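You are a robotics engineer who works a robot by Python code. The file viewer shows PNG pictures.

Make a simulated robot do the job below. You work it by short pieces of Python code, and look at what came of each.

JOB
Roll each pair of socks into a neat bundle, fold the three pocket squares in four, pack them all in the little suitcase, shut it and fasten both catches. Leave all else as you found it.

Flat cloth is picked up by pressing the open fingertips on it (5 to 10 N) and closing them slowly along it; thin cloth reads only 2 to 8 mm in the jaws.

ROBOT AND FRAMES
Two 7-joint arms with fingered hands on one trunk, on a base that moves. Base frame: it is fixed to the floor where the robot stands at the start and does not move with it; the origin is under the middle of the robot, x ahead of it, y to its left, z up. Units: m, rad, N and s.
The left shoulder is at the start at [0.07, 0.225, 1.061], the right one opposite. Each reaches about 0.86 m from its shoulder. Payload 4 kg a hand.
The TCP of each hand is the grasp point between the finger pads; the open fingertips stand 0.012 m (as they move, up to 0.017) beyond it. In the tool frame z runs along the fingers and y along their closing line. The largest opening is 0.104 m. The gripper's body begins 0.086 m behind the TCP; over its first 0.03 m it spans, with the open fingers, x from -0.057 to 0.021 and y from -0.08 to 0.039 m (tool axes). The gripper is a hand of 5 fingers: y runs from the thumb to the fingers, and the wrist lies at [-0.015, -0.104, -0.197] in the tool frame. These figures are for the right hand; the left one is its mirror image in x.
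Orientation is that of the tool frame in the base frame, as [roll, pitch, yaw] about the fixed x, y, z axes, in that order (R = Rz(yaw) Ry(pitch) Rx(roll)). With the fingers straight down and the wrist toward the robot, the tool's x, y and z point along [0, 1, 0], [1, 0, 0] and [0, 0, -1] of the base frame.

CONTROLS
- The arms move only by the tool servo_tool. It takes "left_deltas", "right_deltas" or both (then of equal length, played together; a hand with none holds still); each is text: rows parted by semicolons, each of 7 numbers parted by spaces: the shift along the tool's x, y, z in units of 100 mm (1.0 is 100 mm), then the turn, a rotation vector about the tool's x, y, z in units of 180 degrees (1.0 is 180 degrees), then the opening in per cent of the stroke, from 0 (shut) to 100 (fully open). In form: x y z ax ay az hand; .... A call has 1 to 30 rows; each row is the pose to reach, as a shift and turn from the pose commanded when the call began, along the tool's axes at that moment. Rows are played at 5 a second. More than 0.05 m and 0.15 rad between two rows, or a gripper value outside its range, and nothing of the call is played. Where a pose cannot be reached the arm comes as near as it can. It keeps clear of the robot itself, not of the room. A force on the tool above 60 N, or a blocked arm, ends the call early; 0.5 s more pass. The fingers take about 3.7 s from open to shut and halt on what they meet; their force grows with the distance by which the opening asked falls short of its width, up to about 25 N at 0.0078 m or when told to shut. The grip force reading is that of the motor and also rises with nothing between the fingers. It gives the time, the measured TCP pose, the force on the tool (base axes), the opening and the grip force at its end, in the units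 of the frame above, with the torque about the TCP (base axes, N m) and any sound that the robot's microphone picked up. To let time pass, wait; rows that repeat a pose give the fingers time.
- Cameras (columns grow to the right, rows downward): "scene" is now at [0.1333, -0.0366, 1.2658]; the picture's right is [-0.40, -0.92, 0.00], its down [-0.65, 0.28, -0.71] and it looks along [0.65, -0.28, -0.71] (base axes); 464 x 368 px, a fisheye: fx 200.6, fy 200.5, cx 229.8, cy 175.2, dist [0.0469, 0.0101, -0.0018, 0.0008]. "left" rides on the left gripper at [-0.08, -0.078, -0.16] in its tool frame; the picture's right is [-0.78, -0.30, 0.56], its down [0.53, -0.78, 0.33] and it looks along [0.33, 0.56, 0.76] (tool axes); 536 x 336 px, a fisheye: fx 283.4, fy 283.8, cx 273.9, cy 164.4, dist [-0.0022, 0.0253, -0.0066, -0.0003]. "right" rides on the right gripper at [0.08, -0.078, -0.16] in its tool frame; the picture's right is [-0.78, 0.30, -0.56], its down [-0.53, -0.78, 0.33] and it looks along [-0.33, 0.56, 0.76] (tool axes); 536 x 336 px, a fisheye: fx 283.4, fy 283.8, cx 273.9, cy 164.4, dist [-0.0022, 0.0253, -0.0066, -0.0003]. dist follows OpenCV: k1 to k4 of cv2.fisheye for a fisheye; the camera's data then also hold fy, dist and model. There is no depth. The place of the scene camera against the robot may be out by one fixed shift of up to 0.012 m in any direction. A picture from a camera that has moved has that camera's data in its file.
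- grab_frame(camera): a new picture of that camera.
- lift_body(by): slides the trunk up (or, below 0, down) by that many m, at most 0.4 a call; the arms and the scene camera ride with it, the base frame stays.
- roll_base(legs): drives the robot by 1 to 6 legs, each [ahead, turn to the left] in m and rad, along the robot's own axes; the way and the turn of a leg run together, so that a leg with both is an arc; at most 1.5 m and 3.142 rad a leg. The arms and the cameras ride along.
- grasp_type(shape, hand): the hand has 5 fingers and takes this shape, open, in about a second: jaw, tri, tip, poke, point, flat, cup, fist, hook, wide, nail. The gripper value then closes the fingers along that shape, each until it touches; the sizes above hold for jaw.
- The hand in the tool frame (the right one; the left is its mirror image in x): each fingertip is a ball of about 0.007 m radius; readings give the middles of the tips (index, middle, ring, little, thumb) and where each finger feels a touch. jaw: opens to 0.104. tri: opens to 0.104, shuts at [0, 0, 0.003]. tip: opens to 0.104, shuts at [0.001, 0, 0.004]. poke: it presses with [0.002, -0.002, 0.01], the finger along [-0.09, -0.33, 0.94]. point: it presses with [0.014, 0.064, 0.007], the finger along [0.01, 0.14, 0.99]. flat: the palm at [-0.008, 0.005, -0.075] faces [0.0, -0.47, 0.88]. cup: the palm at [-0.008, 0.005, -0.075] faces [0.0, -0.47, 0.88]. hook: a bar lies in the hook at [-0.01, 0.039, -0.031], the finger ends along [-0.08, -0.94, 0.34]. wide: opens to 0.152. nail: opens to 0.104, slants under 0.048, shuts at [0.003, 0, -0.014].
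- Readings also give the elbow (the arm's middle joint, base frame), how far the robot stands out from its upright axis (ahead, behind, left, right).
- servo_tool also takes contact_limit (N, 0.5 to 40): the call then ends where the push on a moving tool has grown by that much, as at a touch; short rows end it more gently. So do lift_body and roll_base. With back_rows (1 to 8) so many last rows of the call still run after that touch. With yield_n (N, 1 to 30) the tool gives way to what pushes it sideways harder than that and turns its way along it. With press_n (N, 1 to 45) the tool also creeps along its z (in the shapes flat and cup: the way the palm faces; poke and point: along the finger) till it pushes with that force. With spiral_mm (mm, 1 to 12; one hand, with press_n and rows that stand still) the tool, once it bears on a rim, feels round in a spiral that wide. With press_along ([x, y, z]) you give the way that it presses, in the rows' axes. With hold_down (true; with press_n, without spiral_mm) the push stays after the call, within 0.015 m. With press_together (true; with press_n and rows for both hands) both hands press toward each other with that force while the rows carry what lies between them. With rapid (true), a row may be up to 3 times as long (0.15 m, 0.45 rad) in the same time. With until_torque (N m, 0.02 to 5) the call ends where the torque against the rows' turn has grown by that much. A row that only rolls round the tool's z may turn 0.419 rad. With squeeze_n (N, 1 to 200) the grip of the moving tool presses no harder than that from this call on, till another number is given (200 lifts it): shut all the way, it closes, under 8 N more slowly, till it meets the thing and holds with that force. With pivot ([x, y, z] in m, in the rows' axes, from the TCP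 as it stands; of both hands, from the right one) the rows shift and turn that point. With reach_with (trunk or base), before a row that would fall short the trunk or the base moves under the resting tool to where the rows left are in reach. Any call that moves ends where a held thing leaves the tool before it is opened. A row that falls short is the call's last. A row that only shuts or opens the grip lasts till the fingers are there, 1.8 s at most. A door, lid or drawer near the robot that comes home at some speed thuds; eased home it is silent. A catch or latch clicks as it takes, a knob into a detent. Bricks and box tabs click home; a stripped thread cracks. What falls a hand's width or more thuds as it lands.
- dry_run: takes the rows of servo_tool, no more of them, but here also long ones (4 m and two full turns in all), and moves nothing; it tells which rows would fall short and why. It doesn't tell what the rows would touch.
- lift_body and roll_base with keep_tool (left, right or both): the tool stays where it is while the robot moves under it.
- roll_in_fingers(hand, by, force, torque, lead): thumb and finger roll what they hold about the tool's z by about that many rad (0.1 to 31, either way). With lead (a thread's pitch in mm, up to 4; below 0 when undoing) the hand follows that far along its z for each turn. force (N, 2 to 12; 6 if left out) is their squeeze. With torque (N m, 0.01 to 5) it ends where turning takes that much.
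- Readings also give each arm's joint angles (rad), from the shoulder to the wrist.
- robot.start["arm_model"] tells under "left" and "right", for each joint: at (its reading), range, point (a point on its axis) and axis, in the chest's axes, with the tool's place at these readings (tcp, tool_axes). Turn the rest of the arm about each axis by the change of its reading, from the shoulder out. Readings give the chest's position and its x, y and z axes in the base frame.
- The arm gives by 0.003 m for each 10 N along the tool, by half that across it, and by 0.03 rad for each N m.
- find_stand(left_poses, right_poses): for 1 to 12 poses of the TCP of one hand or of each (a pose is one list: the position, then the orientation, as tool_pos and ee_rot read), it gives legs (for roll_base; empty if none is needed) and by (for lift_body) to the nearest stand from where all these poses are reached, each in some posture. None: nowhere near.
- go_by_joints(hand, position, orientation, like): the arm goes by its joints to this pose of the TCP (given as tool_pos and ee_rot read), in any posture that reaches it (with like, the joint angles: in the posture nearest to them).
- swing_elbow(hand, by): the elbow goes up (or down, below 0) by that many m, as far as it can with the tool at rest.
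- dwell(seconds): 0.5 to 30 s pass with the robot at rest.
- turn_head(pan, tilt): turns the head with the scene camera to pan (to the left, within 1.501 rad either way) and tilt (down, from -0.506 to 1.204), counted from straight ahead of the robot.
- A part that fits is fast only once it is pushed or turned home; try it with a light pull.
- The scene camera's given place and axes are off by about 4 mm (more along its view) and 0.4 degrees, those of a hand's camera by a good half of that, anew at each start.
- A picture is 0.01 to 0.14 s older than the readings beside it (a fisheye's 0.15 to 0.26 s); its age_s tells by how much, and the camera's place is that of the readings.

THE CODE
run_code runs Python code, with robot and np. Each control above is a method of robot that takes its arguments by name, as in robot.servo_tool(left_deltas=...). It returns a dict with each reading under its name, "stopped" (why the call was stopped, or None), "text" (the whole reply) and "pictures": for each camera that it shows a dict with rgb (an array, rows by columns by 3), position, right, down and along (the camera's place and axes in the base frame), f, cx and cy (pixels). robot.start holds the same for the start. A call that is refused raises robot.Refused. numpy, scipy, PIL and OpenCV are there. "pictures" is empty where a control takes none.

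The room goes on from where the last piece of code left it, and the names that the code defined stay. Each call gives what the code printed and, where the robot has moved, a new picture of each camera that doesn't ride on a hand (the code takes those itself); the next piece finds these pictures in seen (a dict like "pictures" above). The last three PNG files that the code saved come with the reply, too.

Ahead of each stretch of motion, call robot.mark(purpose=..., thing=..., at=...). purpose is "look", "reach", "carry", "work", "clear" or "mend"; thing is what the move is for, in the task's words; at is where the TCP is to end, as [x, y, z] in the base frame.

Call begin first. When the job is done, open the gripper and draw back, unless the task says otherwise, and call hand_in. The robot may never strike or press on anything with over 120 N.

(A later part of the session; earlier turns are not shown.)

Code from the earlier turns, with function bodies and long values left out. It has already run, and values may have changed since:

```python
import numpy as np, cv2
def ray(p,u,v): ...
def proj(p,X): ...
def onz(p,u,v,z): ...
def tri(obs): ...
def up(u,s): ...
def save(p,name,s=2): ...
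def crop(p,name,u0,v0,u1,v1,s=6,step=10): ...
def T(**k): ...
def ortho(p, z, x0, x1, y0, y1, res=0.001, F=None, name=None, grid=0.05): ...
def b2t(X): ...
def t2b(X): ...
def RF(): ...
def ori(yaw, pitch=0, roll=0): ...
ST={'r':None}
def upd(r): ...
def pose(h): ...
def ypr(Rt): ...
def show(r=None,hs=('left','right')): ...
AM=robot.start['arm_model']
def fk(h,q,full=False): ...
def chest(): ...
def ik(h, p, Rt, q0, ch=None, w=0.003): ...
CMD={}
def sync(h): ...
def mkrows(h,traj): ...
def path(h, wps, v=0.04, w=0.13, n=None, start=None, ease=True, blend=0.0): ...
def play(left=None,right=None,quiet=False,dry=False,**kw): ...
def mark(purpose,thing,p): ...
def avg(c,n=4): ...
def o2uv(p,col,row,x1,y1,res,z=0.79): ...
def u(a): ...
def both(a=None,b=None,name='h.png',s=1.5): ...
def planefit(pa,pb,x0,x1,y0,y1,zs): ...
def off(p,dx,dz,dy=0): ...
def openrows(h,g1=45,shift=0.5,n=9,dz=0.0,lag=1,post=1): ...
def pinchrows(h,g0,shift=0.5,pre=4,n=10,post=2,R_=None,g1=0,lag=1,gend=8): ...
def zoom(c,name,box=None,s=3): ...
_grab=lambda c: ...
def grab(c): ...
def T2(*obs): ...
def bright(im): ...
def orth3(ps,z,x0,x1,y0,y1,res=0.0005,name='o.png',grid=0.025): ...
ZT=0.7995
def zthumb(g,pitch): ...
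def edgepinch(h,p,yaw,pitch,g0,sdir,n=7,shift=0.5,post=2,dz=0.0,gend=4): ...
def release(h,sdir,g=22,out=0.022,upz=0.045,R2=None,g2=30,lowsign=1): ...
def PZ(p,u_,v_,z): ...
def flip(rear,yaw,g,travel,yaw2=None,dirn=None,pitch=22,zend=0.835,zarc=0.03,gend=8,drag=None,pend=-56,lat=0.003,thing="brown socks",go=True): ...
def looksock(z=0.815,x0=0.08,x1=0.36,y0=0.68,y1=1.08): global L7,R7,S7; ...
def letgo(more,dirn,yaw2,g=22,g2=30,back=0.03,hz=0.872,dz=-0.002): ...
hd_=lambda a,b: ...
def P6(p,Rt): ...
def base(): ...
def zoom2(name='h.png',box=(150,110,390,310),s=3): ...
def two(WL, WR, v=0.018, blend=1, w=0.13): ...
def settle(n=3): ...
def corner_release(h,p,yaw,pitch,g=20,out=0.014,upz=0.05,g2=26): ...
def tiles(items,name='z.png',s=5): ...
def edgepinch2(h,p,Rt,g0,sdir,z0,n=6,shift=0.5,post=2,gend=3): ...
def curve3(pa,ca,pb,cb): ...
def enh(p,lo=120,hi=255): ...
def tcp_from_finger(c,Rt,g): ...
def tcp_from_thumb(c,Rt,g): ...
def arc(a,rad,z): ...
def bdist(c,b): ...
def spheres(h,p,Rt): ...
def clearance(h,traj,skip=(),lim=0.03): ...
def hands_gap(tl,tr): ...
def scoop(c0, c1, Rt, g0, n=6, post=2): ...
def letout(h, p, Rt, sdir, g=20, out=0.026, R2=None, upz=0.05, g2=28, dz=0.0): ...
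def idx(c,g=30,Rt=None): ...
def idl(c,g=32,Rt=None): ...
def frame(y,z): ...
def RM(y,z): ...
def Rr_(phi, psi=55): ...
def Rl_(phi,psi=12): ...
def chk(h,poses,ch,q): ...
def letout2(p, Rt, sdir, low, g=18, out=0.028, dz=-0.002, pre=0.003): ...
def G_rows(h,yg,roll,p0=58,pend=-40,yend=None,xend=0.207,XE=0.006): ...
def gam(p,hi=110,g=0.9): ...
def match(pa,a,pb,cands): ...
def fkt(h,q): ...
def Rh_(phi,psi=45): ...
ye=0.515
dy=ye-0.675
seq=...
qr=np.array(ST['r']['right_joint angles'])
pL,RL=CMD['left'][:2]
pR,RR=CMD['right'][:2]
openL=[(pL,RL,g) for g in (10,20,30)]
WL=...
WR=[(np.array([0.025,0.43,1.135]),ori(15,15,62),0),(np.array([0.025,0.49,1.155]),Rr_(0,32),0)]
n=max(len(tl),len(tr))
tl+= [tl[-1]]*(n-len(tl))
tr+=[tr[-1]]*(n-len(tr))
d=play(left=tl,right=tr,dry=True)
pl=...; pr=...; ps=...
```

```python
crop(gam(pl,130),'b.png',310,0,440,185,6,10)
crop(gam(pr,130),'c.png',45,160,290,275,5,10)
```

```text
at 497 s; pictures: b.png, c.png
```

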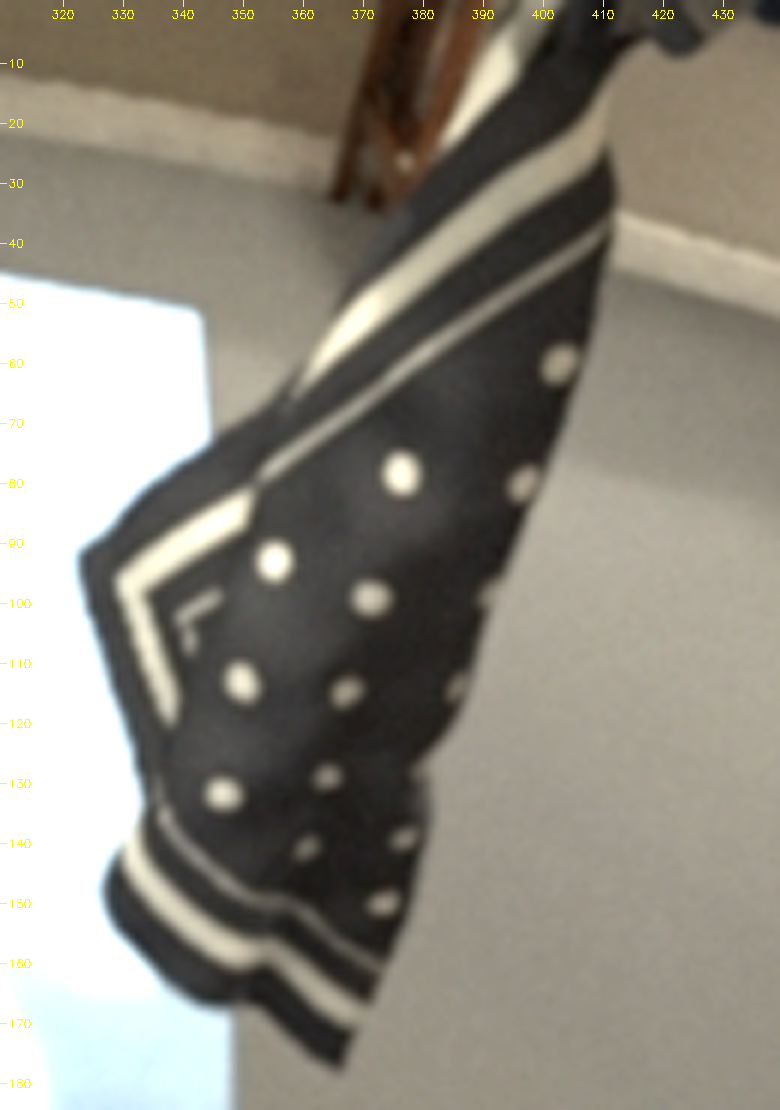

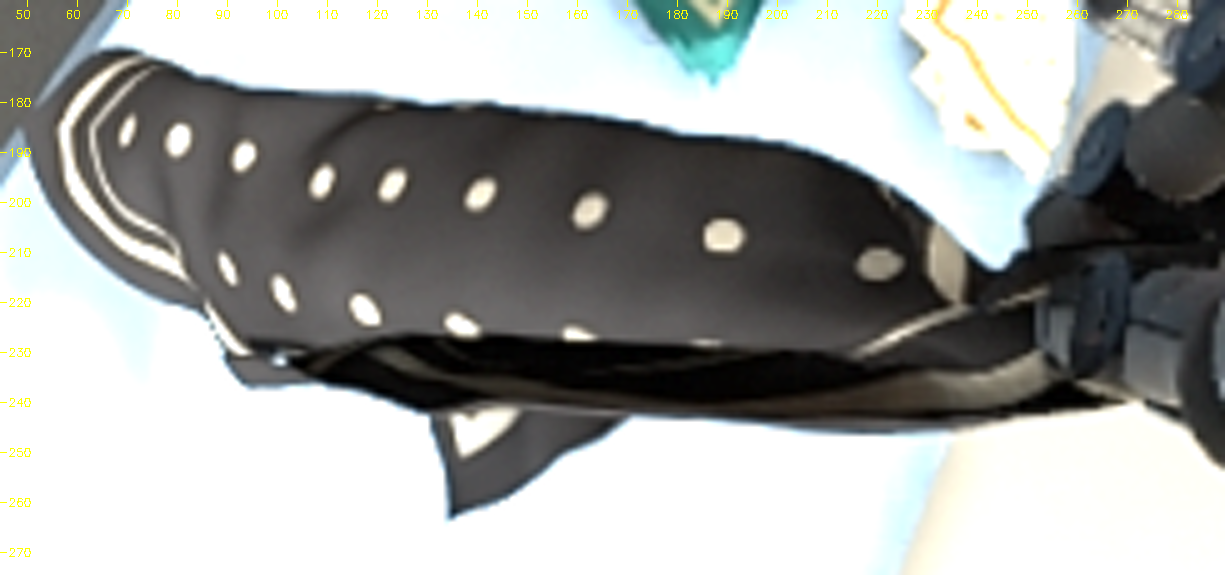

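```python
tA=T2((pl,322.5,92),(pr,134.5,263),(ps,224,184))
tA=T2((pl,322.5,92),(pr,134.5,263))
sA=T2((pl,330,96.5),(pr,138,249))
RNG=np.array(AM['right']['range']); RNGL=np.array(AM['left']['range'])
def chain(h,poses,ch,q):
    out=[];E=0
    for p_,R_ in poses:
        q,e1,e2,el=ik(h,p_,R_,q,ch); out.append((q,el)); E=max(E,e1+0.1*e2)
    rng=RNG if h=='right' else RNGL
    m=min(np.min(np.minimum(q-rng[:,0],rng[:,1]-q)) for q,_ in out)
    return E,m,out
rs=np.random.RandomState(0)
for ch in [(*base(),1.14),(-0.38,0.80,-0.9,1.14),(-0.33,0.84,-1.1,1.14),(-0.33,0.84,-0.74,1.14)]:
  for psi in (45,65):
    poses=[(np.array([-0.004,y+dy,ZT+h]),Rh_(phi,psi)) for y,h,phi in seq]
    best=[]
    for q0_ in ([1.09,0.32,-0.86,1.25,2.08,-0.83,0.46],[0.5,0.4,-0.4,1.8,1.5,-1.2,1.0],[0.3,0.3,0,1.8,0.5,-1.0,2.0],[0.6,0.8,-0.6,1.8,-0.5,-1.0,2.8]):
        E,m,out=chain('right',poses,ch,np.array(q0_)); best.append((E,-m,out))
    best.sort(key=lambda t:(round(t[0],3),t[1]))
    E,m,out=best[0]
    print(np.round(ch,2),psi,round(E,4),round(-m,2)); 
    for k in (0,3,5): print('    ',out[k][0].round(2),out[k][1].round(2))
```

```text
[0.078  0.4291 0.9433] [0.0154 0.0229 0.0344]
[0.0893 0.4367 0.9641] [0.0003 0.0003]
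[0.0796 0.4527 0.9706] [0.0003 0.0003]
[-0.45  0.77 -0.74  1.14] 45 0.0147 0.02
     [ 0.78 -0.29 -0.74  1.92 -0.43 -1.99  1.63] [-0.31  0.48  0.93]
     [ 0.59 -0.38 -1.45  1.64 -0.66 -1.99  2.15] [-0.33  0.55  0.89]
     [ 0.38 -0.08 -0.83  1.82 -0.05 -1.56  2.16] [-0.42  0.5   0.84]
[-0.45  0.77 -0.74  1.14] 65 0.0001 0.1
     [ 0.71 -0.08 -0.9   2.07 -0.42 -1.73  2.01] [-0.36  0.44  0.9 ]
     [ 0.48 -0.3  -1.52  1.65 -0.92 -1.77  2.38] [-0.37  0.54  0.87]
     [ 0.34  0.05 -1.02  1.86 -0.3  -1.31  2.61] [-0.46  0.48  0.83]
[-0.38  0.8  -0.9   1.14] 45 0.0362 0.02
     [ 1.28  0.11 -1.18  2.06  0.39 -1.99  2.33] [-0.33  0.35  1.05]
     [ 1.42 -0.38 -1.89  1.87  0.46 -1.99  2.98] [-0.22  0.46  1.09]
     [ 1.1   0.26 -1.62  1.94  0.5  -1.32  2.91] [-0.38  0.34  0.99]
[-0.38  0.8  -0.9   1.14] 65 0.0001 0.22
     [ 0.58 -0.1  -0.86  2.2  -0.38 -1.67  1.85] [-0.36  0.49  0.87]
     [ 0.32 -0.19 -1.57  1.87 -1.03 -1.66  2.25] [-0.39  0.58  0.84]
     [ 0.25  0.11 -1.01  1.99 -0.23 -1.25  2.46] [-0.47  0.52  0.82]
[-0.33  0.84 -1.1   1.14] 45 0.0001 0.02
     [ 0.98 -0.06 -0.94  2.06  0.13 -1.93  1.87] [-0.34  0.44  0.97]
     [ 0.53 -0.27 -1.63  1.98 -0.64 -1.99  2.02] [-0.33  0.58  0.87]
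     [ 0.38  0.01 -0.92  1.93  0.18 -1.51  1.97] [-0.43  0.56  0.84]
[-0.33  0.84 -1.1   1.14] 65 0.0001 0.3
     [ 0.6  -0.08 -0.85  2.19 -0.19 -1.57  1.8 ] [-0.37  0.52  0.88]
     [ 0.28 -0.08 -1.59  2.02 -0.98 -1.52  2.18] [-0.42  0.62  0.83]
     [ 0.29  0.15 -1.04  1.99 -0.05 -1.17  2.33] [-0.48  0.57  0.83]
[-0.33  0.84 -0.74  1.14] 45 0.0709 0.02
     [ 1.36  0.53 -1.2   2.34  0.59 -1.99  2.49] [-0.32  0.32  1.09]
     [ 1.44 -0.03 -1.89  2.14  0.44 -1.99  2.98] [-0.17  0.43  1.09]
     [ 1.02  0.64 -1.56  2.2   0.43 -1.33  2.93] [-0.38  0.33  1.  ]
[-0.33  0.84 -0.74  1.14] 65 0.0001 0.04
     [ 0.48  0.12 -0.61  2.47 -0.29 -1.74  1.77] [-0.33  0.49  0.86]
     [ 0.17  0.05 -1.43  2.15 -1.17 -1.65  2.17] [-0.38  0.59  0.81]
     [ 0.09  0.39 -0.82  2.23 -0.18 -1.23  2.5 ] [-0.47  0.52  0.83]
at 497 s; pictures: none, as the robot has not moved
```

```python
from scipy.spatial.transform import Rotation as Rot
print(ST['r']['trunk travel left (down, up)'],ST['r']['stands out'])
tB=T2((ps,224,184),(pr,103,231))
offA=np.array([0.057,-0.038,-0.1845])
qr=np.array(ST['r']['right_joint angles']); ql=np.array(ST['r']['left_joint angles']); print(qr,ql)
def rz(d): return Rot.from_euler('z',d,degrees=True)
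ye=0.52; dy=ye-0.675
for ch in [(*base(),1.14),(-0.38,0.80,-0.74,1.14),(-0.38,0.80,-0.9,1.14),(-0.35,0.78,-0.9,1.14),(-0.33,0.80,-1.05,1.14),(-0.33,0.75,-1.05,1.14)]:
    pr_=np.array([0.01,0.57,1.145]); D=75
    E1,m1,o1=chain('right',[(pr_,rz(d)*Rr_(0,32)) for d in (20,45,D)],ch,qr)
    gp=pr_+rz(D).apply(offA)
    E2,m2,o2=chain('left',[(gp+[0.06,0.07,0.02],ori(-60,0,-60)),(gp,ori(-60,0,-76))],ch,ql)
    E3,m3,o3=chain('right',[(np.array([-0.004,y+dy,ZT+h]),Rh_(phi,68)) for y,h,phi in seq],ch,np.array([0.5,0.4,-0.4,1.8,1.5,-1.2,1.0]))
    E4,m4,o4=chain('left',[(np.array([0.214,y+dy,ZT+h]),Rl_(phi)) for y,h,phi in seq],ch,np.array([1.293,0.702,-0.681,1.552,1.677,-1.482,-0.407]))
    print(np.round(ch,2),np.round([E1,E2,E3,E4],3),np.round([m1,m2,m3,m4],2))
    print('    ',o1[-1][0].round(2),o2[-1][0].round(2),o2[-1][1].round(2),o4[3][1].round(2))
```

```text
[-0.636, 0.304] [0.59, 0.27, 0.61, 0.32]
[0.0312 0.447  0.9519] [0.0054 0.0054]
[ 1.564  0.101 -0.906  1.26   1.773 -1.475 -1.3  ] [ 2.129  1.398 -2.089  1.66   2.429 -1.049 -0.117]
[-0.45  0.77 -0.74  1.14] [0.04  0.    0.    0.015] [0.02 0.02 0.11 0.09]
     [ 1.98 -0.27 -1.81  0.59  2.84 -1.99 -2.7 ] [ 0.77  1.28 -1.04  1.67  2.84 -0.84 -0.28] [0.02 1.06 1.07] [0.04 1.01 1.03]
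[-0.38  0.8  -0.74  1.14] [0.011 0.    0.    0.   ] [0.02 0.02 0.18 0.42]
     [ 2.01 -0.07 -1.78  0.87  2.84 -1.99 -2.67] [ 0.82  1.29 -1.16  1.92  2.84 -0.59 -0.28] [0.1  1.09 1.07] [0.1  1.07 1.03]
[-0.38  0.8  -0.9   1.14] [0.031 0.026 0.    0.   ] [0.02 0.02 0.23 0.48]
     [ 2.02 -0.26 -1.77  0.77  2.84 -1.99 -2.74] [ 2.19  1.71 -2.55  2.09  2.84 -0.56 -0.27] [0.08 1.1  1.11] [0.11 1.07 1.13]
[-0.35  0.78 -0.9   1.14] [0.012 0.011 0.    0.   ] [0.02 0.02 0.19 0.49]
     [ 2.02 -0.23 -1.72  0.86  2.84 -1.99 -2.67] [ 2.14  1.77 -2.55  2.16  2.84 -0.55 -0.33] [0.1 1.1 1.1] [0.13 1.07 1.16]
[-0.33  0.8  -1.05  1.14] [0.027 0.    0.    0.   ] [0.02 0.06 0.23 0.43]
     [ 2.05 -0.31 -1.72  0.86  2.84 -1.99 -2.75] [ 2.19  2.1  -2.51  2.23  2.48 -0.61 -0.06] [0.09 1.1  1.04] [0.14 1.07 1.18]
[-0.33  0.75 -1.05  1.14] [0.014 0.    0.    0.   ] [0.02 0.21 0.18 0.39]
     [ 2.04 -0.38 -1.64  0.84  2.84 -1.99 -2.66] [ 2.07  2.27 -2.35  2.24  2.47 -0.78 -0.09] [0.04 1.08 1.03] [0.11 1.06 1.18]
at 497 s; pictures: none, as the robot has not moved
```

```python
out=[]
for ch in [(-0.37,0.77,-0.8,1.14),(-0.37,0.77,-0.8,1.20)]:
    E3,m3,o3=chain('right',[(np.array([-0.004,y+dy,ZT+h]),Rh_(phi,70)) for y,h,phi in seq],ch,np.array([0.5,0.4,-0.4,1.8,1.5,-1.2,1.0]))
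    E4,m4,o4=chain('left',[(np.array([0.214,y+dy,ZT+h]),Rl_(phi)) for y,h,phi in seq],ch,np.array([1.293,0.702,-0.681,1.552,1.677,-1.482,-0.407]))
    print(ch,np.round([E3,m3,E4,m4],3),[o[1].round(2) for o in o3[3:6]])
    for D in (55,65):
      for x_,y_ in ((0.02,0.50),(0.02,0.58),(0.02,0.66)):
        pr_=np.array([x_,y_,1.135])
        E1,m1,o1=chain('right',[(pr_,rz(d)*Rr_(0,32)) for d in (20,45,D)],ch,qr)
        gp=pr_+rz(D).apply(offA)
        E2,m2,o2=chain('left',[(gp+[0.06,0.04,0.02],ori(-70,0,-60)),(gp,ori(-70,0,-76))],ch,ql)
        print('  ',D,y_,np.round([E1,m1,E2,m2],3),o1[-1][0].round(2),o2[-1][0].round(2),o2[-1][1].round(2))
```

```text
(-0.37, 0.77, -0.8, 1.14) [0.    0.184 0.    0.445] [array([-0.38,  0.56,  0.83]), array([-0.43,  0.53,  0.82]), array([-0.47,  0.5 ,  0.82])]
   55 0.5 [0.   0.02 0.   0.02] [ 1.72 -0.03 -1.2   0.88  2.36 -1.99 -2.23] [ 1.02  1.12 -1.33  1.66  2.84 -0.77 -0.28] [0.14 0.98 1.06]
   55 0.58 [0.    0.022 0.    0.02 ] [ 1.55 -0.18 -0.87  1.05  2.08 -1.99 -1.95] [ 0.7   1.32 -1.03  1.78  2.84 -0.87 -0.33] [0.12 1.04 1.07]
   55 0.66 [0.    0.107 0.026 0.02 ] [ 1.54 -0.29 -0.9   1.12  2.07 -1.86 -1.84] [ 2.18  1.7  -2.55  1.93  2.84 -0.96 -0.37] [0.06 1.12 1.11]
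   65 0.5 [0.005 0.02  0.    0.02 ] [ 1.98 -0.09 -1.81  0.77  2.84 -1.99 -2.64] [ 0.99  1.15 -1.31  1.7   2.84 -0.77 -0.29] [0.14 0.99 1.06]
   65 0.58 [0.   0.02 0.   0.02] [ 1.73 -0.18 -1.19  0.9   2.38 -1.99 -2.24] [ 0.6   1.34 -0.95  1.81  2.84 -0.87 -0.34] [0.11 1.05 1.07]
   65 0.66 [0.   0.02 0.02 0.02] [ 1.59 -0.36 -0.91  0.97  2.11 -1.99 -2.01] [ 2.17  1.72 -2.55  1.92  2.84 -0.99 -0.39] [0.06 1.12 1.1 ]
(-0.37, 0.77, -0.8, 1.2) [0.    0.228 0.    0.503] [array([-0.44,  0.61,  0.88]), array([-0.47,  0.57,  0.87]), array([-0.49,  0.53,  0.87])]
   55 0.5 [0.   0.02 0.   0.02] [ 1.53 -0.02 -1.06  0.99  2.14 -1.99 -2.2 ] [ 0.87  1.05 -1.28  1.55  2.84 -0.8  -0.41] [0.14 0.97 1.09]
   55 0.58 [0.    0.088 0.    0.02 ] [ 1.43 -0.14 -0.95  1.15  2.04 -1.92 -2.  ] [ 0.6   1.23 -1.04  1.67  2.84 -0.89 -0.46] [0.11 1.03 1.1 ]
   55 0.66 [0.    0.153 0.052 0.02 ] [ 1.42 -0.25 -0.98  1.22  2.01 -1.8  -1.88] [ 2.05  1.69 -2.55  1.92  2.84 -0.9  -0.49] [0.07 1.12 1.17]
   65 0.5 [0.   0.02 0.   0.02] [ 1.73 -0.06 -1.47  0.85  2.46 -1.99 -2.52] [ 0.84  1.08 -1.26  1.59  2.84 -0.8  -0.42] [0.13 0.98 1.09]
   65 0.58 [0.   0.02 0.   0.02] [ 1.53 -0.17 -1.08  1.01  2.16 -1.99 -2.21] [ 0.53  1.25 -0.98  1.7   2.84 -0.89 -0.47] [0.11 1.04 1.1 ]
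   65 0.66 [0.    0.073 0.046 0.02 ] [ 1.45 -0.32 -0.98  1.08  2.04 -1.93 -2.05] [ 2.04  1.71 -2.55  1.92  2.84 -0.93 -0.51] [0.06 1.12 1.17]
at 497 s; pictures: none, as the robot has not moved
```

```python
b=base()
def arcend(b,d,a): 
    return (b[0]+d*np.cos(b[2]+a/2),b[1]+d*np.sin(b[2]+a/2),b[2]+a)
for ch in [(*b,1.14),(*arcend(b,0.07,0),1.14),(*arcend(b,0.07,0),1.19),(*arcend(b,0.09,-0.15),1.17)]:
    E3,m3,o3=chain('right',[(np.array([-0.004,y+dy,ZT+h]),Rh_(phi,70)) for y,h,phi in seq],ch,np.array([0.5,0.4,-0.4,1.8,1.5,-1.2,1.0]))
    E4,m4,o4=chain('left',[(np.array([0.214,y+dy,ZT+h]),Rl_(phi)) for y,h,phi in seq],ch,np.array([1.293,0.702,-0.681,1.552,1.677,-1.482,-0.407]))
    print(np.round(ch,3),np.round([E3,m3,E4,m4],3),[o[0].round(2) for o in o3[3:4]])
    for D in (55,62):
      for x_,y_ in ((0.01,0.53),(0.01,0.58)):
        pr_=np.array([x_,y_,1.135])
        E1,m1,o1=chain('right',[(pr_,rz(d)*Rr_(0,32)) for d in (20,45,D)],ch,qr)
        gp=pr_+rz(D).apply(offA)
        E2,m2,o2=chain('left',[(gp+[0.06,0.04,0.02],ori(-70,0,-60)),(gp,ori(-70,0,-76))],ch,ql)
        print('  ',D,y_,np.round([E1,m1,E2,m2],3),o1[-1][0].round(2),o2[-1][0].round(2),o2[-1][1].round(2))
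```

```text
[-0.451  0.768 -0.738  1.14 ] [0.    0.116 0.015 0.09 ] [array([ 0.39, -0.29, -1.49,  1.63, -1.06, -1.65,  2.42])]
   55 0.53 [0.003 0.02  0.    0.02 ] [ 1.92 -0.26 -1.78  0.42  2.82 -1.99 -2.51] [ 1.09  1.02 -1.34  1.36  2.84 -1.04 -0.3 ] [0.06 0.97 1.06]
   55 0.58 [0.   0.02 0.   0.02] [ 1.76 -0.3  -1.12  0.54  2.22 -1.99 -2.26] [ 1.    1.14 -1.25  1.43  2.84 -1.09 -0.32] [0.05 1.01 1.06]
   62 0.53 [0.018 0.02  0.    0.02 ] [ 1.94 -0.23 -1.82  0.5   2.84 -1.99 -2.6 ] [ 1.08  1.05 -1.33  1.39  2.84 -1.03 -0.3 ] [0.06 0.98 1.06]
   62 0.58 [0.007 0.02  0.    0.02 ] [ 1.94 -0.34 -1.78  0.44  2.84 -1.99 -2.54] [ 0.97  1.16 -1.24  1.46  2.84 -1.09 -0.32] [0.04 1.02 1.06]
[-0.4    0.721 -0.738  1.14 ] [0.    0.092 0.    0.398] [array([ 0.34, -0.31, -1.66,  1.68, -1.12, -1.81,  2.42])]
   55 0.53 [0.   0.02 0.   0.02] [ 1.56 -0.15 -0.87  1.01  2.07 -1.99 -1.96] [ 0.94  1.21 -1.25  1.66  2.84 -0.93 -0.32] [0.09 0.99 1.07]
   55 0.58 [0.    0.097 0.    0.02 ] [ 1.55 -0.21 -0.88  1.07  2.06 -1.91 -1.89] [ 0.71  1.32 -1.03  1.7   2.84 -1.01 -0.35] [0.07 1.03 1.07]
   62 0.53 [0.   0.02 0.   0.02] [ 1.68 -0.14 -1.09  0.9   2.27 -1.99 -2.16] [ 0.91  1.23 -1.22  1.68  2.84 -0.93 -0.32] [0.09 1.   1.07]
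   62 0.58 [0.   0.02 0.   0.02] [ 1.59 -0.25 -0.92  0.96  2.11 -1.99 -2.02] [ 0.65  1.34 -0.98  1.72  2.84 -1.01 -0.35] [0.06 1.03 1.07]
[-0.4    0.721 -0.738  1.19 ] [0.    0.138 0.    0.459] [array([ 0.17, -0.26, -1.58,  1.57, -1.26, -1.63,  2.51])]
   55 0.53 [0.    0.076 0.    0.02 ] [ 1.46 -0.11 -0.93  1.1   2.03 -1.93 -2.  ] [ 0.83  1.15 -1.23  1.57  2.84 -0.95 -0.42] [0.09 0.98 1.09]
   55 0.58 [0.    0.152 0.    0.02 ] [ 1.45 -0.17 -0.94  1.15  2.02 -1.86 -1.92] [ 0.64  1.25 -1.06  1.62  2.84 -1.02 -0.46] [0.07 1.01 1.1 ]
   62 0.53 [0.   0.02 0.   0.02] [ 1.52 -0.14 -1.    1.    2.1  -1.99 -2.14] [ 0.8   1.17 -1.2   1.59  2.84 -0.95 -0.43] [0.08 0.99 1.09]
   62 0.58 [0.    0.057 0.    0.02 ] [ 1.47 -0.23 -0.95  1.05  2.03 -1.95 -2.04] [ 0.59  1.27 -1.02  1.63  2.84 -1.02 -0.47] [0.07 1.02 1.1 ]
[-0.389  0.703 -0.888  1.17 ] [0.    0.047 0.    0.208] [array([ 0.22, -0.35, -1.75,  1.55, -1.16, -1.69,  2.49])]
   55 0.53 [0.    0.043 0.047 0.02 ] [ 1.54 -0.33 -0.93  0.93  2.03 -1.96 -2.07] [ 2.14  1.69 -2.55  1.93  2.84 -0.83 -0.38] [0.08 1.01 1.14]
   55 0.58 [0.    0.02  0.025 0.02 ] [ 1.54 -0.38 -0.97  0.98  2.06 -1.87 -1.99] [ 2.12  1.78 -2.55  1.87  2.84 -0.98 -0.45] [0.06 1.03 1.13]
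   62 0.53 [0.    0.02  0.043 0.02 ] [ 1.66 -0.34 -1.11  0.8   2.22 -1.99 -2.25] [ 2.13  1.71 -2.55  1.93  2.84 -0.85 -0.39] [0.07 1.01 1.14]
   62 0.58 [0.   0.02 0.02 0.02] [ 1.69 -0.38 -1.19  0.86  2.31 -1.87 -2.2 ] [ 2.12  1.79 -2.55  1.87  2.84 -1.   -0.46] [0.05 1.03 1.12]
at 497 s; pictures: none, as the robot has not moved
```

```python
mark('carry','black pocket square',np.array([0.075,0.443,1.155]))
r=upd(robot.roll_base(legs=[[0.07,0.0]])); sync('left'); sync('right'); show(); print(base(),chest()[0])
D=58
pr_=np.array([0.012,0.575,1.14]); Rr1=rz(D)*Rr_(0,32)
gp=pr_+rz(D).apply(offA); print(gp)
tr=path('right',[(pr_,Rr1,0)],v=0.015,w=0.09)
preL=gp+0.10*u(35)+[0,0,0.03]
tl=path('left',[(np.array([0.20,0.69,1.04]),ori(-66,0,-55),32),(preL,ori(-66,0,-72),32)],n=len(tr),blend=1)
print(len(tr),len(tl),preL)
hands_gap(tl,tr); clearance('left',tl)
d=play(left=tl,right=tr,dry=True)
```

```text
left t=498.6 [0.1836 0.632  1.0405] [-64.9  -0.1 -39.9] F [-0.7 -2.3  1.7] w 0.0344 gf 0.1 elb [0.07 1.03 1.17]
right t=498.6 [0.0765 0.4421 1.1562] [ 90.3   0.2 -32.4] F [ 0.  -2.9  0.5] w 0.0 gf 11.7 elb [-0.26  0.27  1.15]
[-0.3946  0.7181 -0.735 ] [0.1785 0.6411 1.1419]
[0.07443123 0.60320181 0.9555    ]
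13 13 [0.15634643 0.66055945 0.9855    ]
gap (np.float64(0.168), 'tcp', 'tcp', 12)
left clear {}
every row is in reach
left fingertips at the last pose, as now bent (base frame): [[0.672, 0.371, 0.99], [0.677, 0.371, 0.974], [0.686, 0.371, 0.959], [0.703, 0.37, 0.948], [0.672, 0.419, 0.984]]
right fingertips at the last pose, as now bent (base frame): [[0.508, 0.366, 1.132], [0.521, 0.374, 1.142], [0.531, 0.378, 1.154], [0.535, 0.383, 1.172], [0.518, 0.361, 1.138]]
at 499 s; pictures: scene
```

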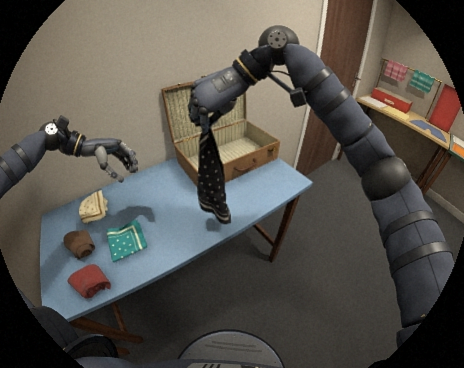

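```python
mark('reach','black pocket square',preL)
play(left=tl,right=tr)
settle()
ps=avg('scene',6); pr=avg('right',6); pl=avg('left',6)
crop(gam(ps,140),'a.png',90,110,220,260,6,10)
both(gam(pl,160),gam(pr,160))
```

```text
left t=501.7 [0.1568 0.6606 0.9852] [-65.8   0.2 -71.9] F [-0.3 -1.5  3.2] w 0.0344 gf 0.0 elb [0.07 1.04 1.1 ]
right t=501.7 [0.0126 0.5744 1.1398] [148.1   0.  -32.1] F [ 0.3 -2.6  1.8] w 0.0 gf 12.0 elb [-0.22  0.33  1.21]
at 503 s; pictures: scene, a.png, h.png
```

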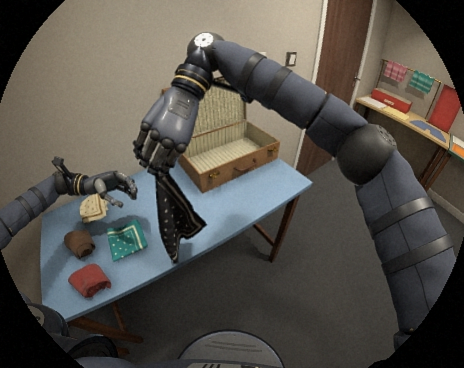

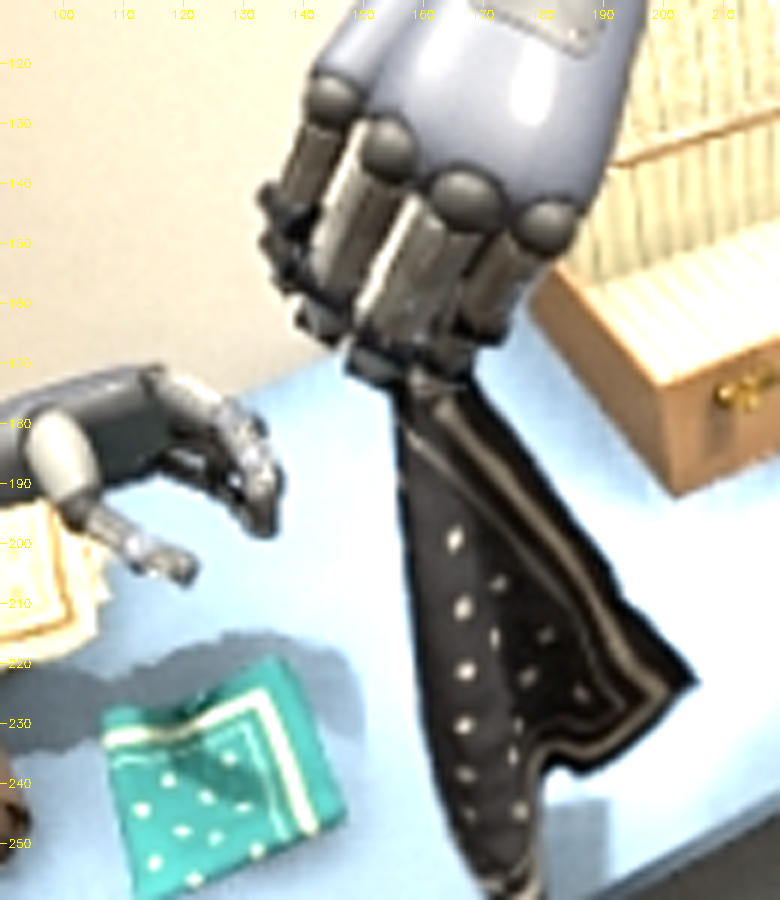

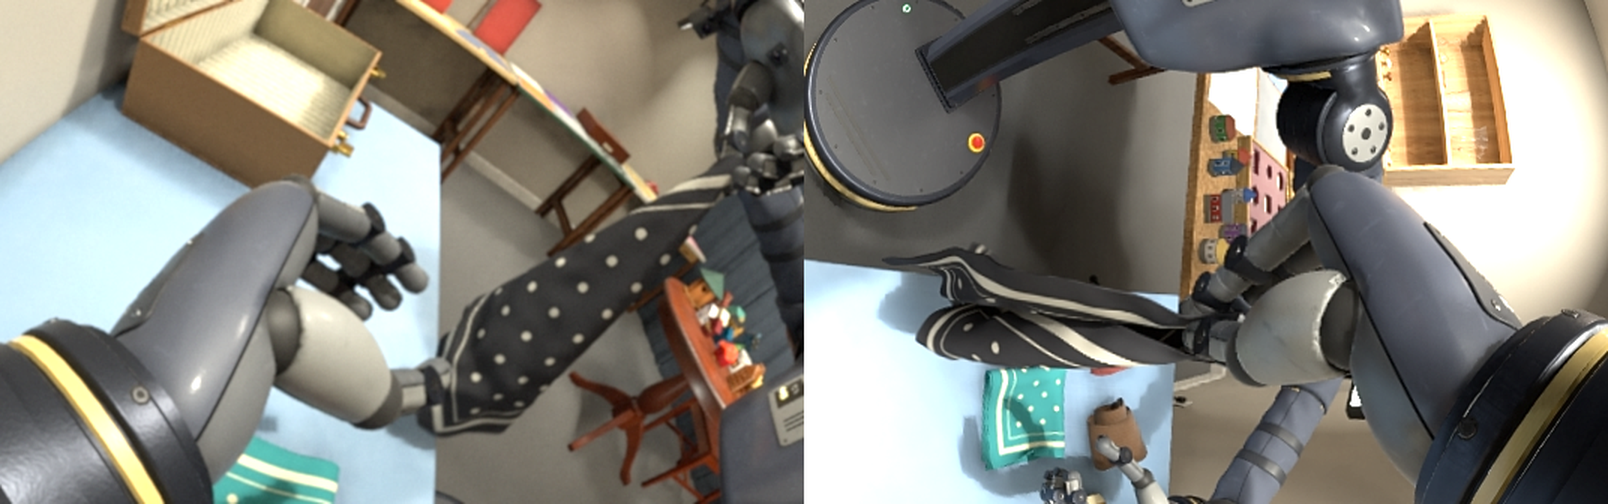

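```python
crop(gam(pr,130),'c.png',45,150,290,260,5,10)
crop(gam(pl,130),'b.png',260,90,510,300,4,10)
crop(gam(ps,130),'a.png',145,165,220,275,8,10)
print(T2((ps,206,223),(pr,54,174)))
```

```text
[0.     0.5039 0.9302] [0.0037 0.0037]
[4.30485354e-05 5.03915311e-01 9.30217757e-01]
at 503 s; pictures: c.png, b.png, a.png
```

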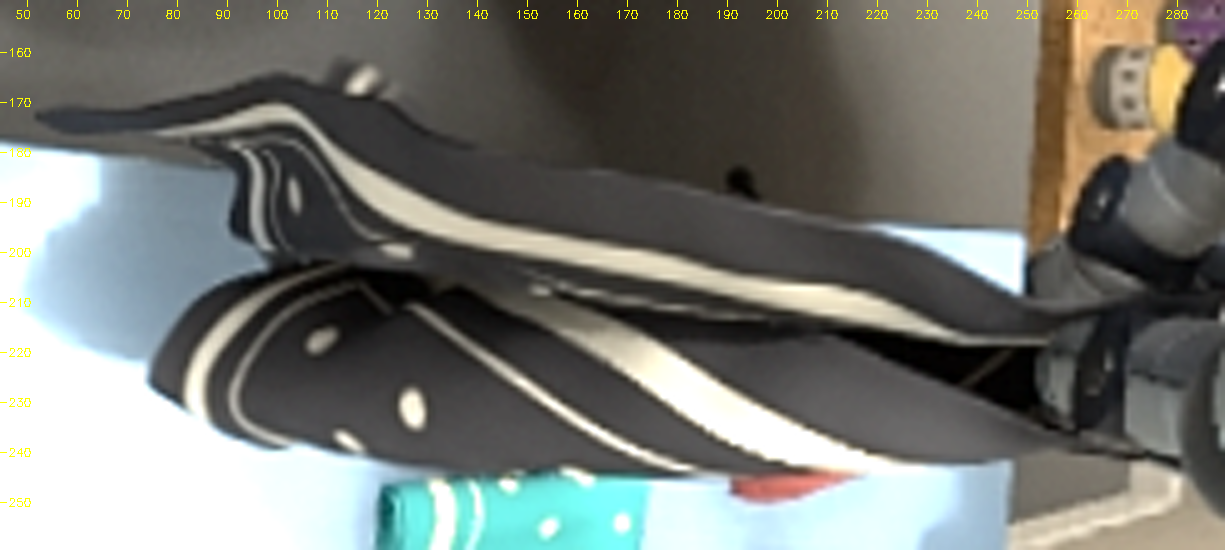

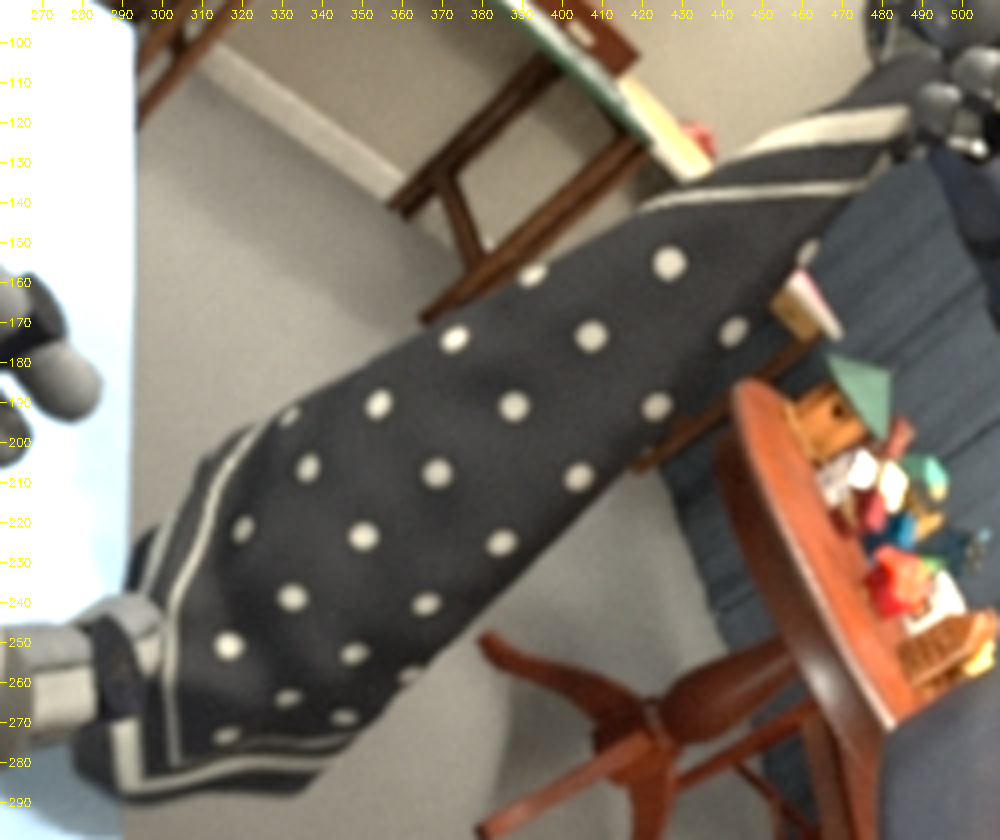

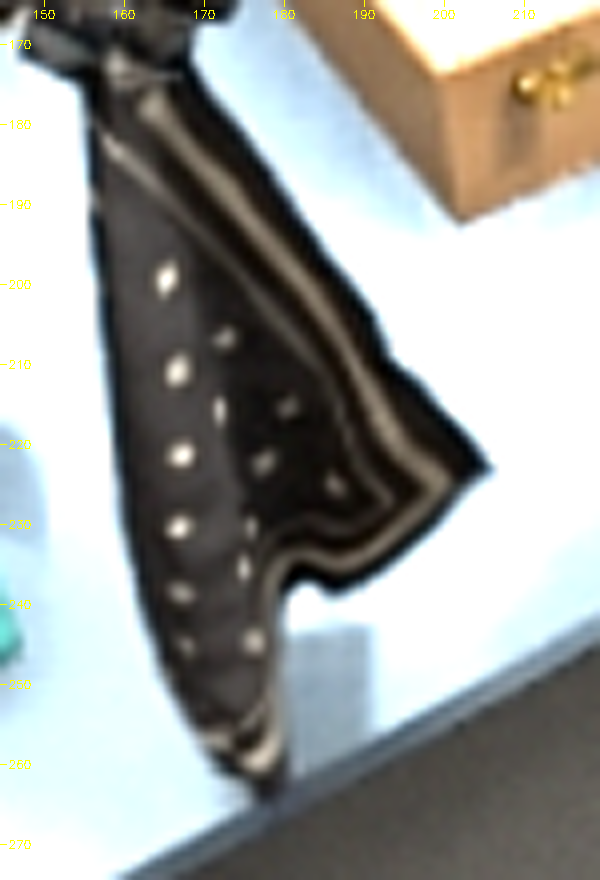

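```python
WR=[(np.array([0.015,0.545,1.145]),ori(90,0,-22),0),(np.array([0.02,0.51,1.15]),ori(30,0,-5),0),(np.array([0.03,0.49,1.155]),ori(-28,0,15),0)]
tr=path('right',WR,v=0.02,w=0.125,blend=1)
preL=np.array([0.085,0.675,0.965])
tl=path('left',[(preL,ori(-20,0,-76),32)],n=len(tr))
print(len(tr))
hands_gap(tl,tr); clearance('left',tl)
chk('left',[(preL,ori(-20,0,-76)),(preL-0.1*u(70),ori(-20,0,-76))],(*base(),1.14),np.array(ST['r']['left_joint angles']))
chk('right',[(p,R_) for p,R_,g in tr[::5]+[tr[-1]]],(*base(),1.14),np.array(ST['r']['right_joint angles']))
d=play(left=tl,right=tr,dry=True)
```

```text
27
gap (np.float64(0.168), 'tcp', 'tcp', 0)
left clear {}
left [0.085 0.675 0.965] err 0.0001 0.0 [ 1.89  2.1  -2.35  2.33  2.84 -0.18 -0.36] [-0.1   1.15  1.08]
left [0.051 0.581 0.965] err 0.0001 0.001 [ 1.91  1.63 -2.55  2.44  2.24  0.42  0.34] [0.03 1.09 1.12]
right [0.012 0.573 1.14 ] err 0.0 0.0 [ 1.76 -0.09 -1.26  1.07  2.43 -1.72 -2.02] [-0.22  0.33  1.21]
right [0.014 0.555 1.143] err 0.0 0.0 [ 1.84  0.12 -1.35  1.39  2.35 -1.31 -1.45] [-0.27  0.28  1.23]
right [0.016 0.537 1.146] err 0.0 0.0 [ 2.02  0.22 -1.52  1.56  2.24 -1.01 -0.81] [-0.31  0.27  1.28]
right [0.019 0.517 1.149] err 0.0 0.0 [ 2.23  0.22 -1.73  1.61  2.17 -0.87 -0.16] [-0.34  0.29  1.34]
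right [0.024 0.502 1.152] err 0.0 0.0 [ 2.45  0.18 -1.96  1.67  2.16 -0.73  0.5 ] [-0.36  0.33  1.39]
right [0.029 0.491 1.155] err 0.0 0.0 [ 2.68  0.06 -2.19  1.72  2.24 -0.63  1.13] [-0.38  0.4   1.43]
right [0.03  0.49  1.155] err 0.0 0.0 [ 2.7   0.04 -2.21  1.72  2.25 -0.63  1.18] [-0.38  0.4   1.43]
every row is in reach
left fingertips at the last pose, as now bent (base frame): [[0.629, 0.414, 0.97], [0.631, 0.417, 0.953], [0.637, 0.422, 0.938], [0.649, 0.433, 0.926], [0.594, 0.447, 0.964]]
right fingertips at the last pose, as now bent (base frame): [[0.507, 0.28, 1.152], [0.493, 0.27, 1.147], [0.478, 0.261, 1.147], [0.467, 0.248, 1.155], [0.494, 0.282, 1.151]]
at 506 s; pictures: scene
```

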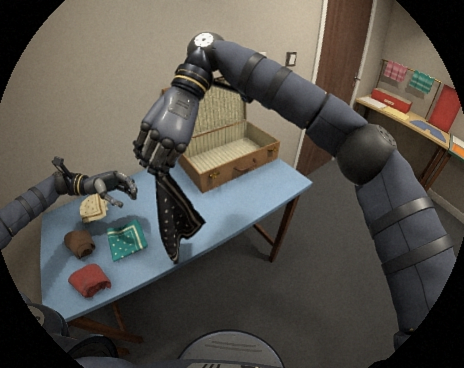

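```python
preL=np.array([0.125,0.66,0.975])
tl=path('left',[(preL,ori(-45,0,-74),32)],n=len(tr))
d=play(left=tl,right=tr,dry=True,quiet=True)
if 'every row is in reach' in d['text']:
    mark('reach','black pocket square',preL)
    play(left=tl,right=tr)
    print(ST['r']['right_joint angles'],ST['r']['left_joint angles'])
    settle()
    ps=avg('scene',6); pr=avg('right',6); pl=avg('left',6)
    crop(gam(ps,140),'a.png',120,100,250,250,6,10)
    both(gam(pl,160),gam(pr,160))
```

```text
every row is in reach
left fingertips at the last pose, as now bent (base frame): [[0.651, 0.382, 0.979], [0.656, 0.384, 0.963], [0.664, 0.386, 0.948], [0.679, 0.391, 0.937], [0.634, 0.426, 0.974]]
right fingertips at the last pose, as now bent (base frame): [[0.507, 0.28, 1.152], [0.493, 0.27, 1.147], [0.478, 0.261, 1.147], [0.467, 0.248, 1.155], [0.494, 0.282, 1.151]]
left t=511.4 [0.1252 0.6593 0.9745] [-45.1  -0.2 -73.9] F [-0.6 -0.1  1.8] w 0.0344 gf 0.0 elb [-0.03  1.1   1.02]
right t=511.4 [0.0301 0.4896 1.1548] [-28.1  -0.2  14.8] F [-0.2 -0.2  0.7] w 0.0 gf 11.9 elb [-0.37  0.35  1.41]
[2.534, 0.134, -2.019, 1.714, 1.969, -0.803, 1.339] [-0.525, 1.14, 0.44, 1.911, 2.44, -0.846, 0.047]
at 513 s; pictures: scene, a.png, h.png
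```

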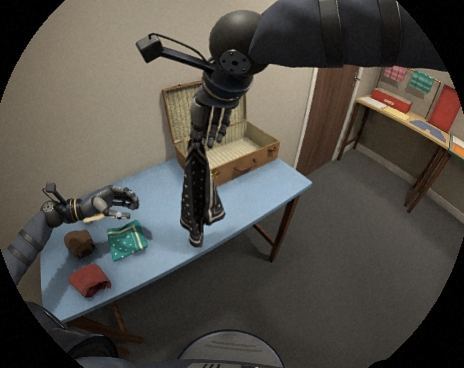

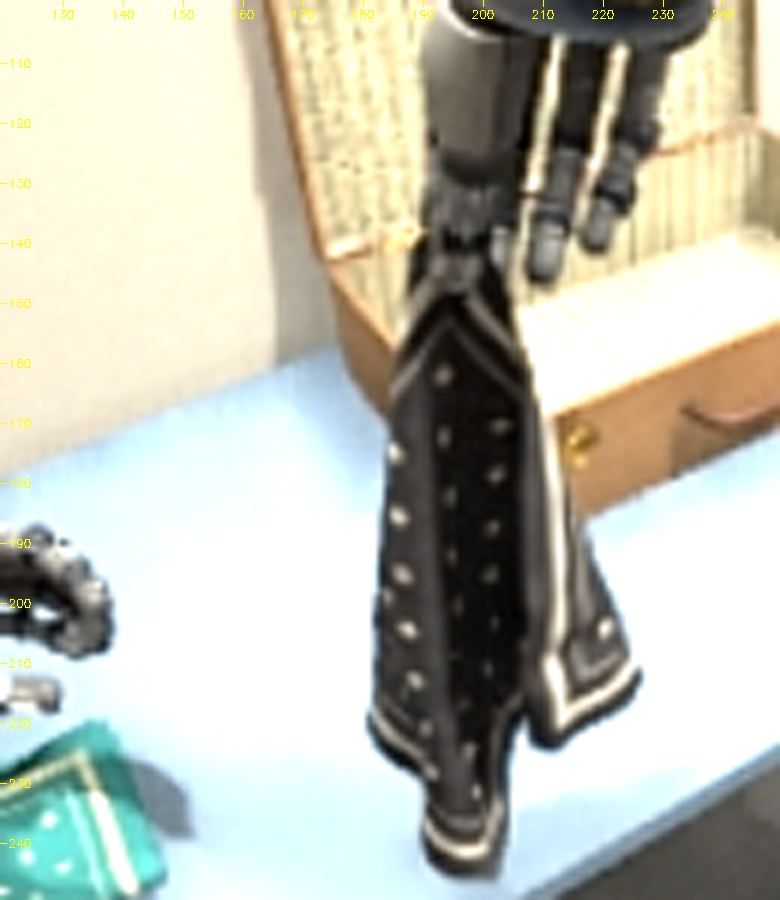

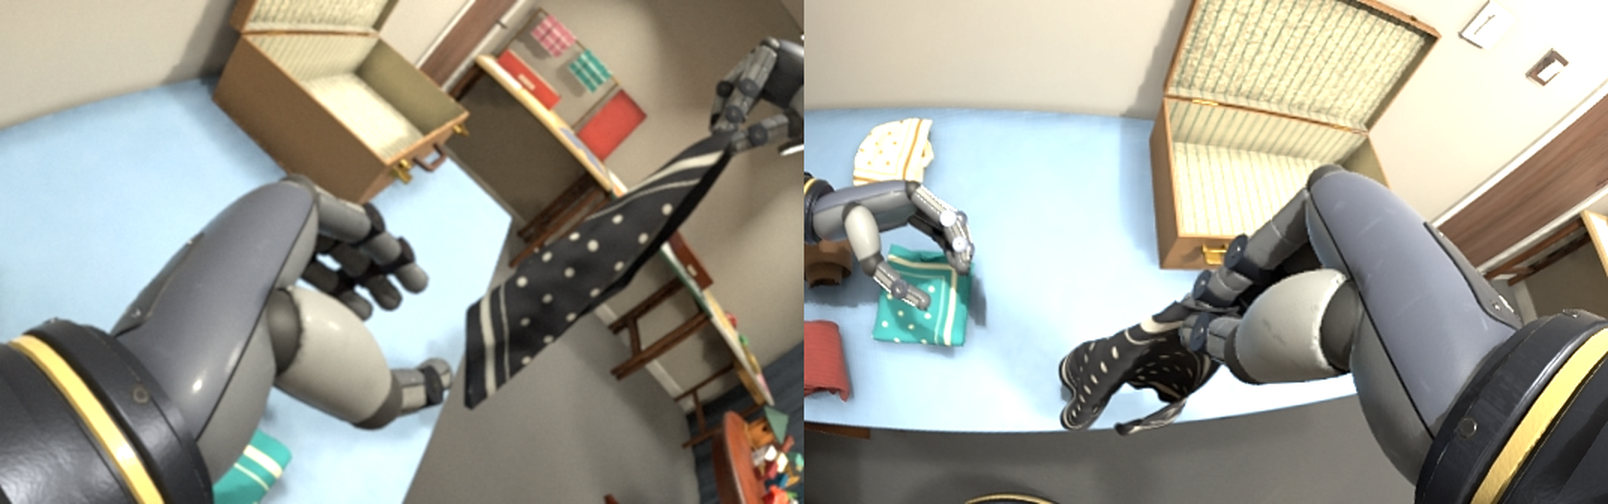

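```python
pt=np.array([0.045,0.48,1.15]); Rt=ori(-42,22,-32)
tr=path('right',[(pt,Rt,0)],v=0.02,w=0.13)
print(len(tr))
chk('right',[(p,R_) for p,R_,g in tr[::3]+[tr[-1]]],(*base(),1.14),np.array(ST['r']['right_joint angles']))
d=play(right=tr,dry=True)
if 'every row is in reach' in d['text']:
    mark('work','black pocket square',pt)
    play(right=tr)
    print(ST['r']['right_joint angles'])
    settle()
    ps=avg('scene',6); pr=avg('right',6); pl=avg('left',6)
    crop(gam(ps,140),'a.png',120,100,250,260,6,10)
    both(gam(pl,160),gam(pr,160))
```

```text
9
right [0.031 0.489 1.155] err 0.0 0.0 [ 2.57  0.1  -2.03  1.7   1.96 -0.84  1.36] [-0.36  0.37  1.41]
right [0.037 0.486 1.153] err 0.0 0.0 [ 2.69 -0.15 -2.08  1.6   1.92 -1.04  1.43] [-0.34  0.45  1.43]
right [0.042 0.482 1.151] err 0.0 0.0 [ 2.7  -0.38 -2.1   1.46  1.85 -1.32  1.45] [-0.3   0.52  1.41]
right [0.045 0.48  1.15 ] err 0.0001 0.0 [ 2.42 -0.38 -1.89  1.37  1.47 -1.73  1.46] [-0.25  0.47  1.36]
right hand would fall short: row 9 (row 9: the arm would meet the robot's body; short by 0.001 m and 0.052 rad; no clear posture reaches the last pose from here; it does with the base -0.1 m ahead and 0.0 to the left and the trunk moved by 0.15; it does with the tool turned by [0.244, -0.105, -0.017] rad about the base axes; with reach_with the robot looks for a place from which the rows are in reach)
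right fingertips at the last pose, as now bent (base frame): [[0.515, 0.258, 1.145], [0.499, 0.258, 1.151], [0.486, 0.258, 1.163], [0.478, 0.26, 1.18], [0.508, 0.266, 1.145]]
at 513 s; pictures: scene
```

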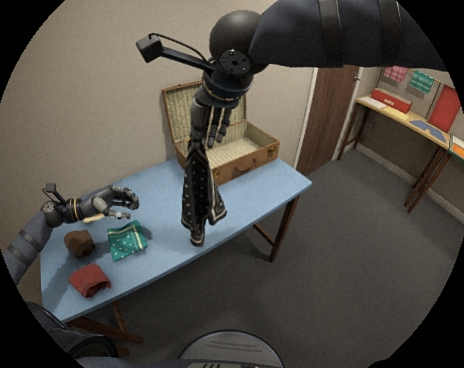

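```python
pt=np.array([0.05,0.455,1.145]); Rt=ori(-28,24,-30)
tr=path('right',[(pt,Rt,0)],v=0.02,w=0.13)
print(len(tr))
d=play(right=tr,dry=True)
if 'every row is in reach' in d['text']:
    mark('work','black pocket square',pt)
    play(right=tr)
    print(ST['r']['right_joint angles'])
    settle()
    ps=avg('scene',6); pr=avg('right',6); pl=avg('left',6)
    crop(gam(ps,140),'a.png',130,100,260,260,6,10)
    both(gam(pl,160),gam(pr,160))
```

```text
8
every row is in reach
right fingertips at the last pose, as now bent (base frame): [[0.513, 0.234, 1.14], [0.497, 0.23, 1.146], [0.483, 0.227, 1.157], [0.474, 0.227, 1.174], [0.503, 0.24, 1.14]]
right t=515.4 [0.0506 0.4548 1.1447] [-28.   24.3 -29.9] F [-1.  -0.1 -0.1] w 0.0 gf 12.1 elb [-0.28  0.44  1.39]
[2.485, -0.223, -1.957, 1.642, 1.356, -1.443, 1.506]
at 517 s; pictures: scene, a.png, h.png
```

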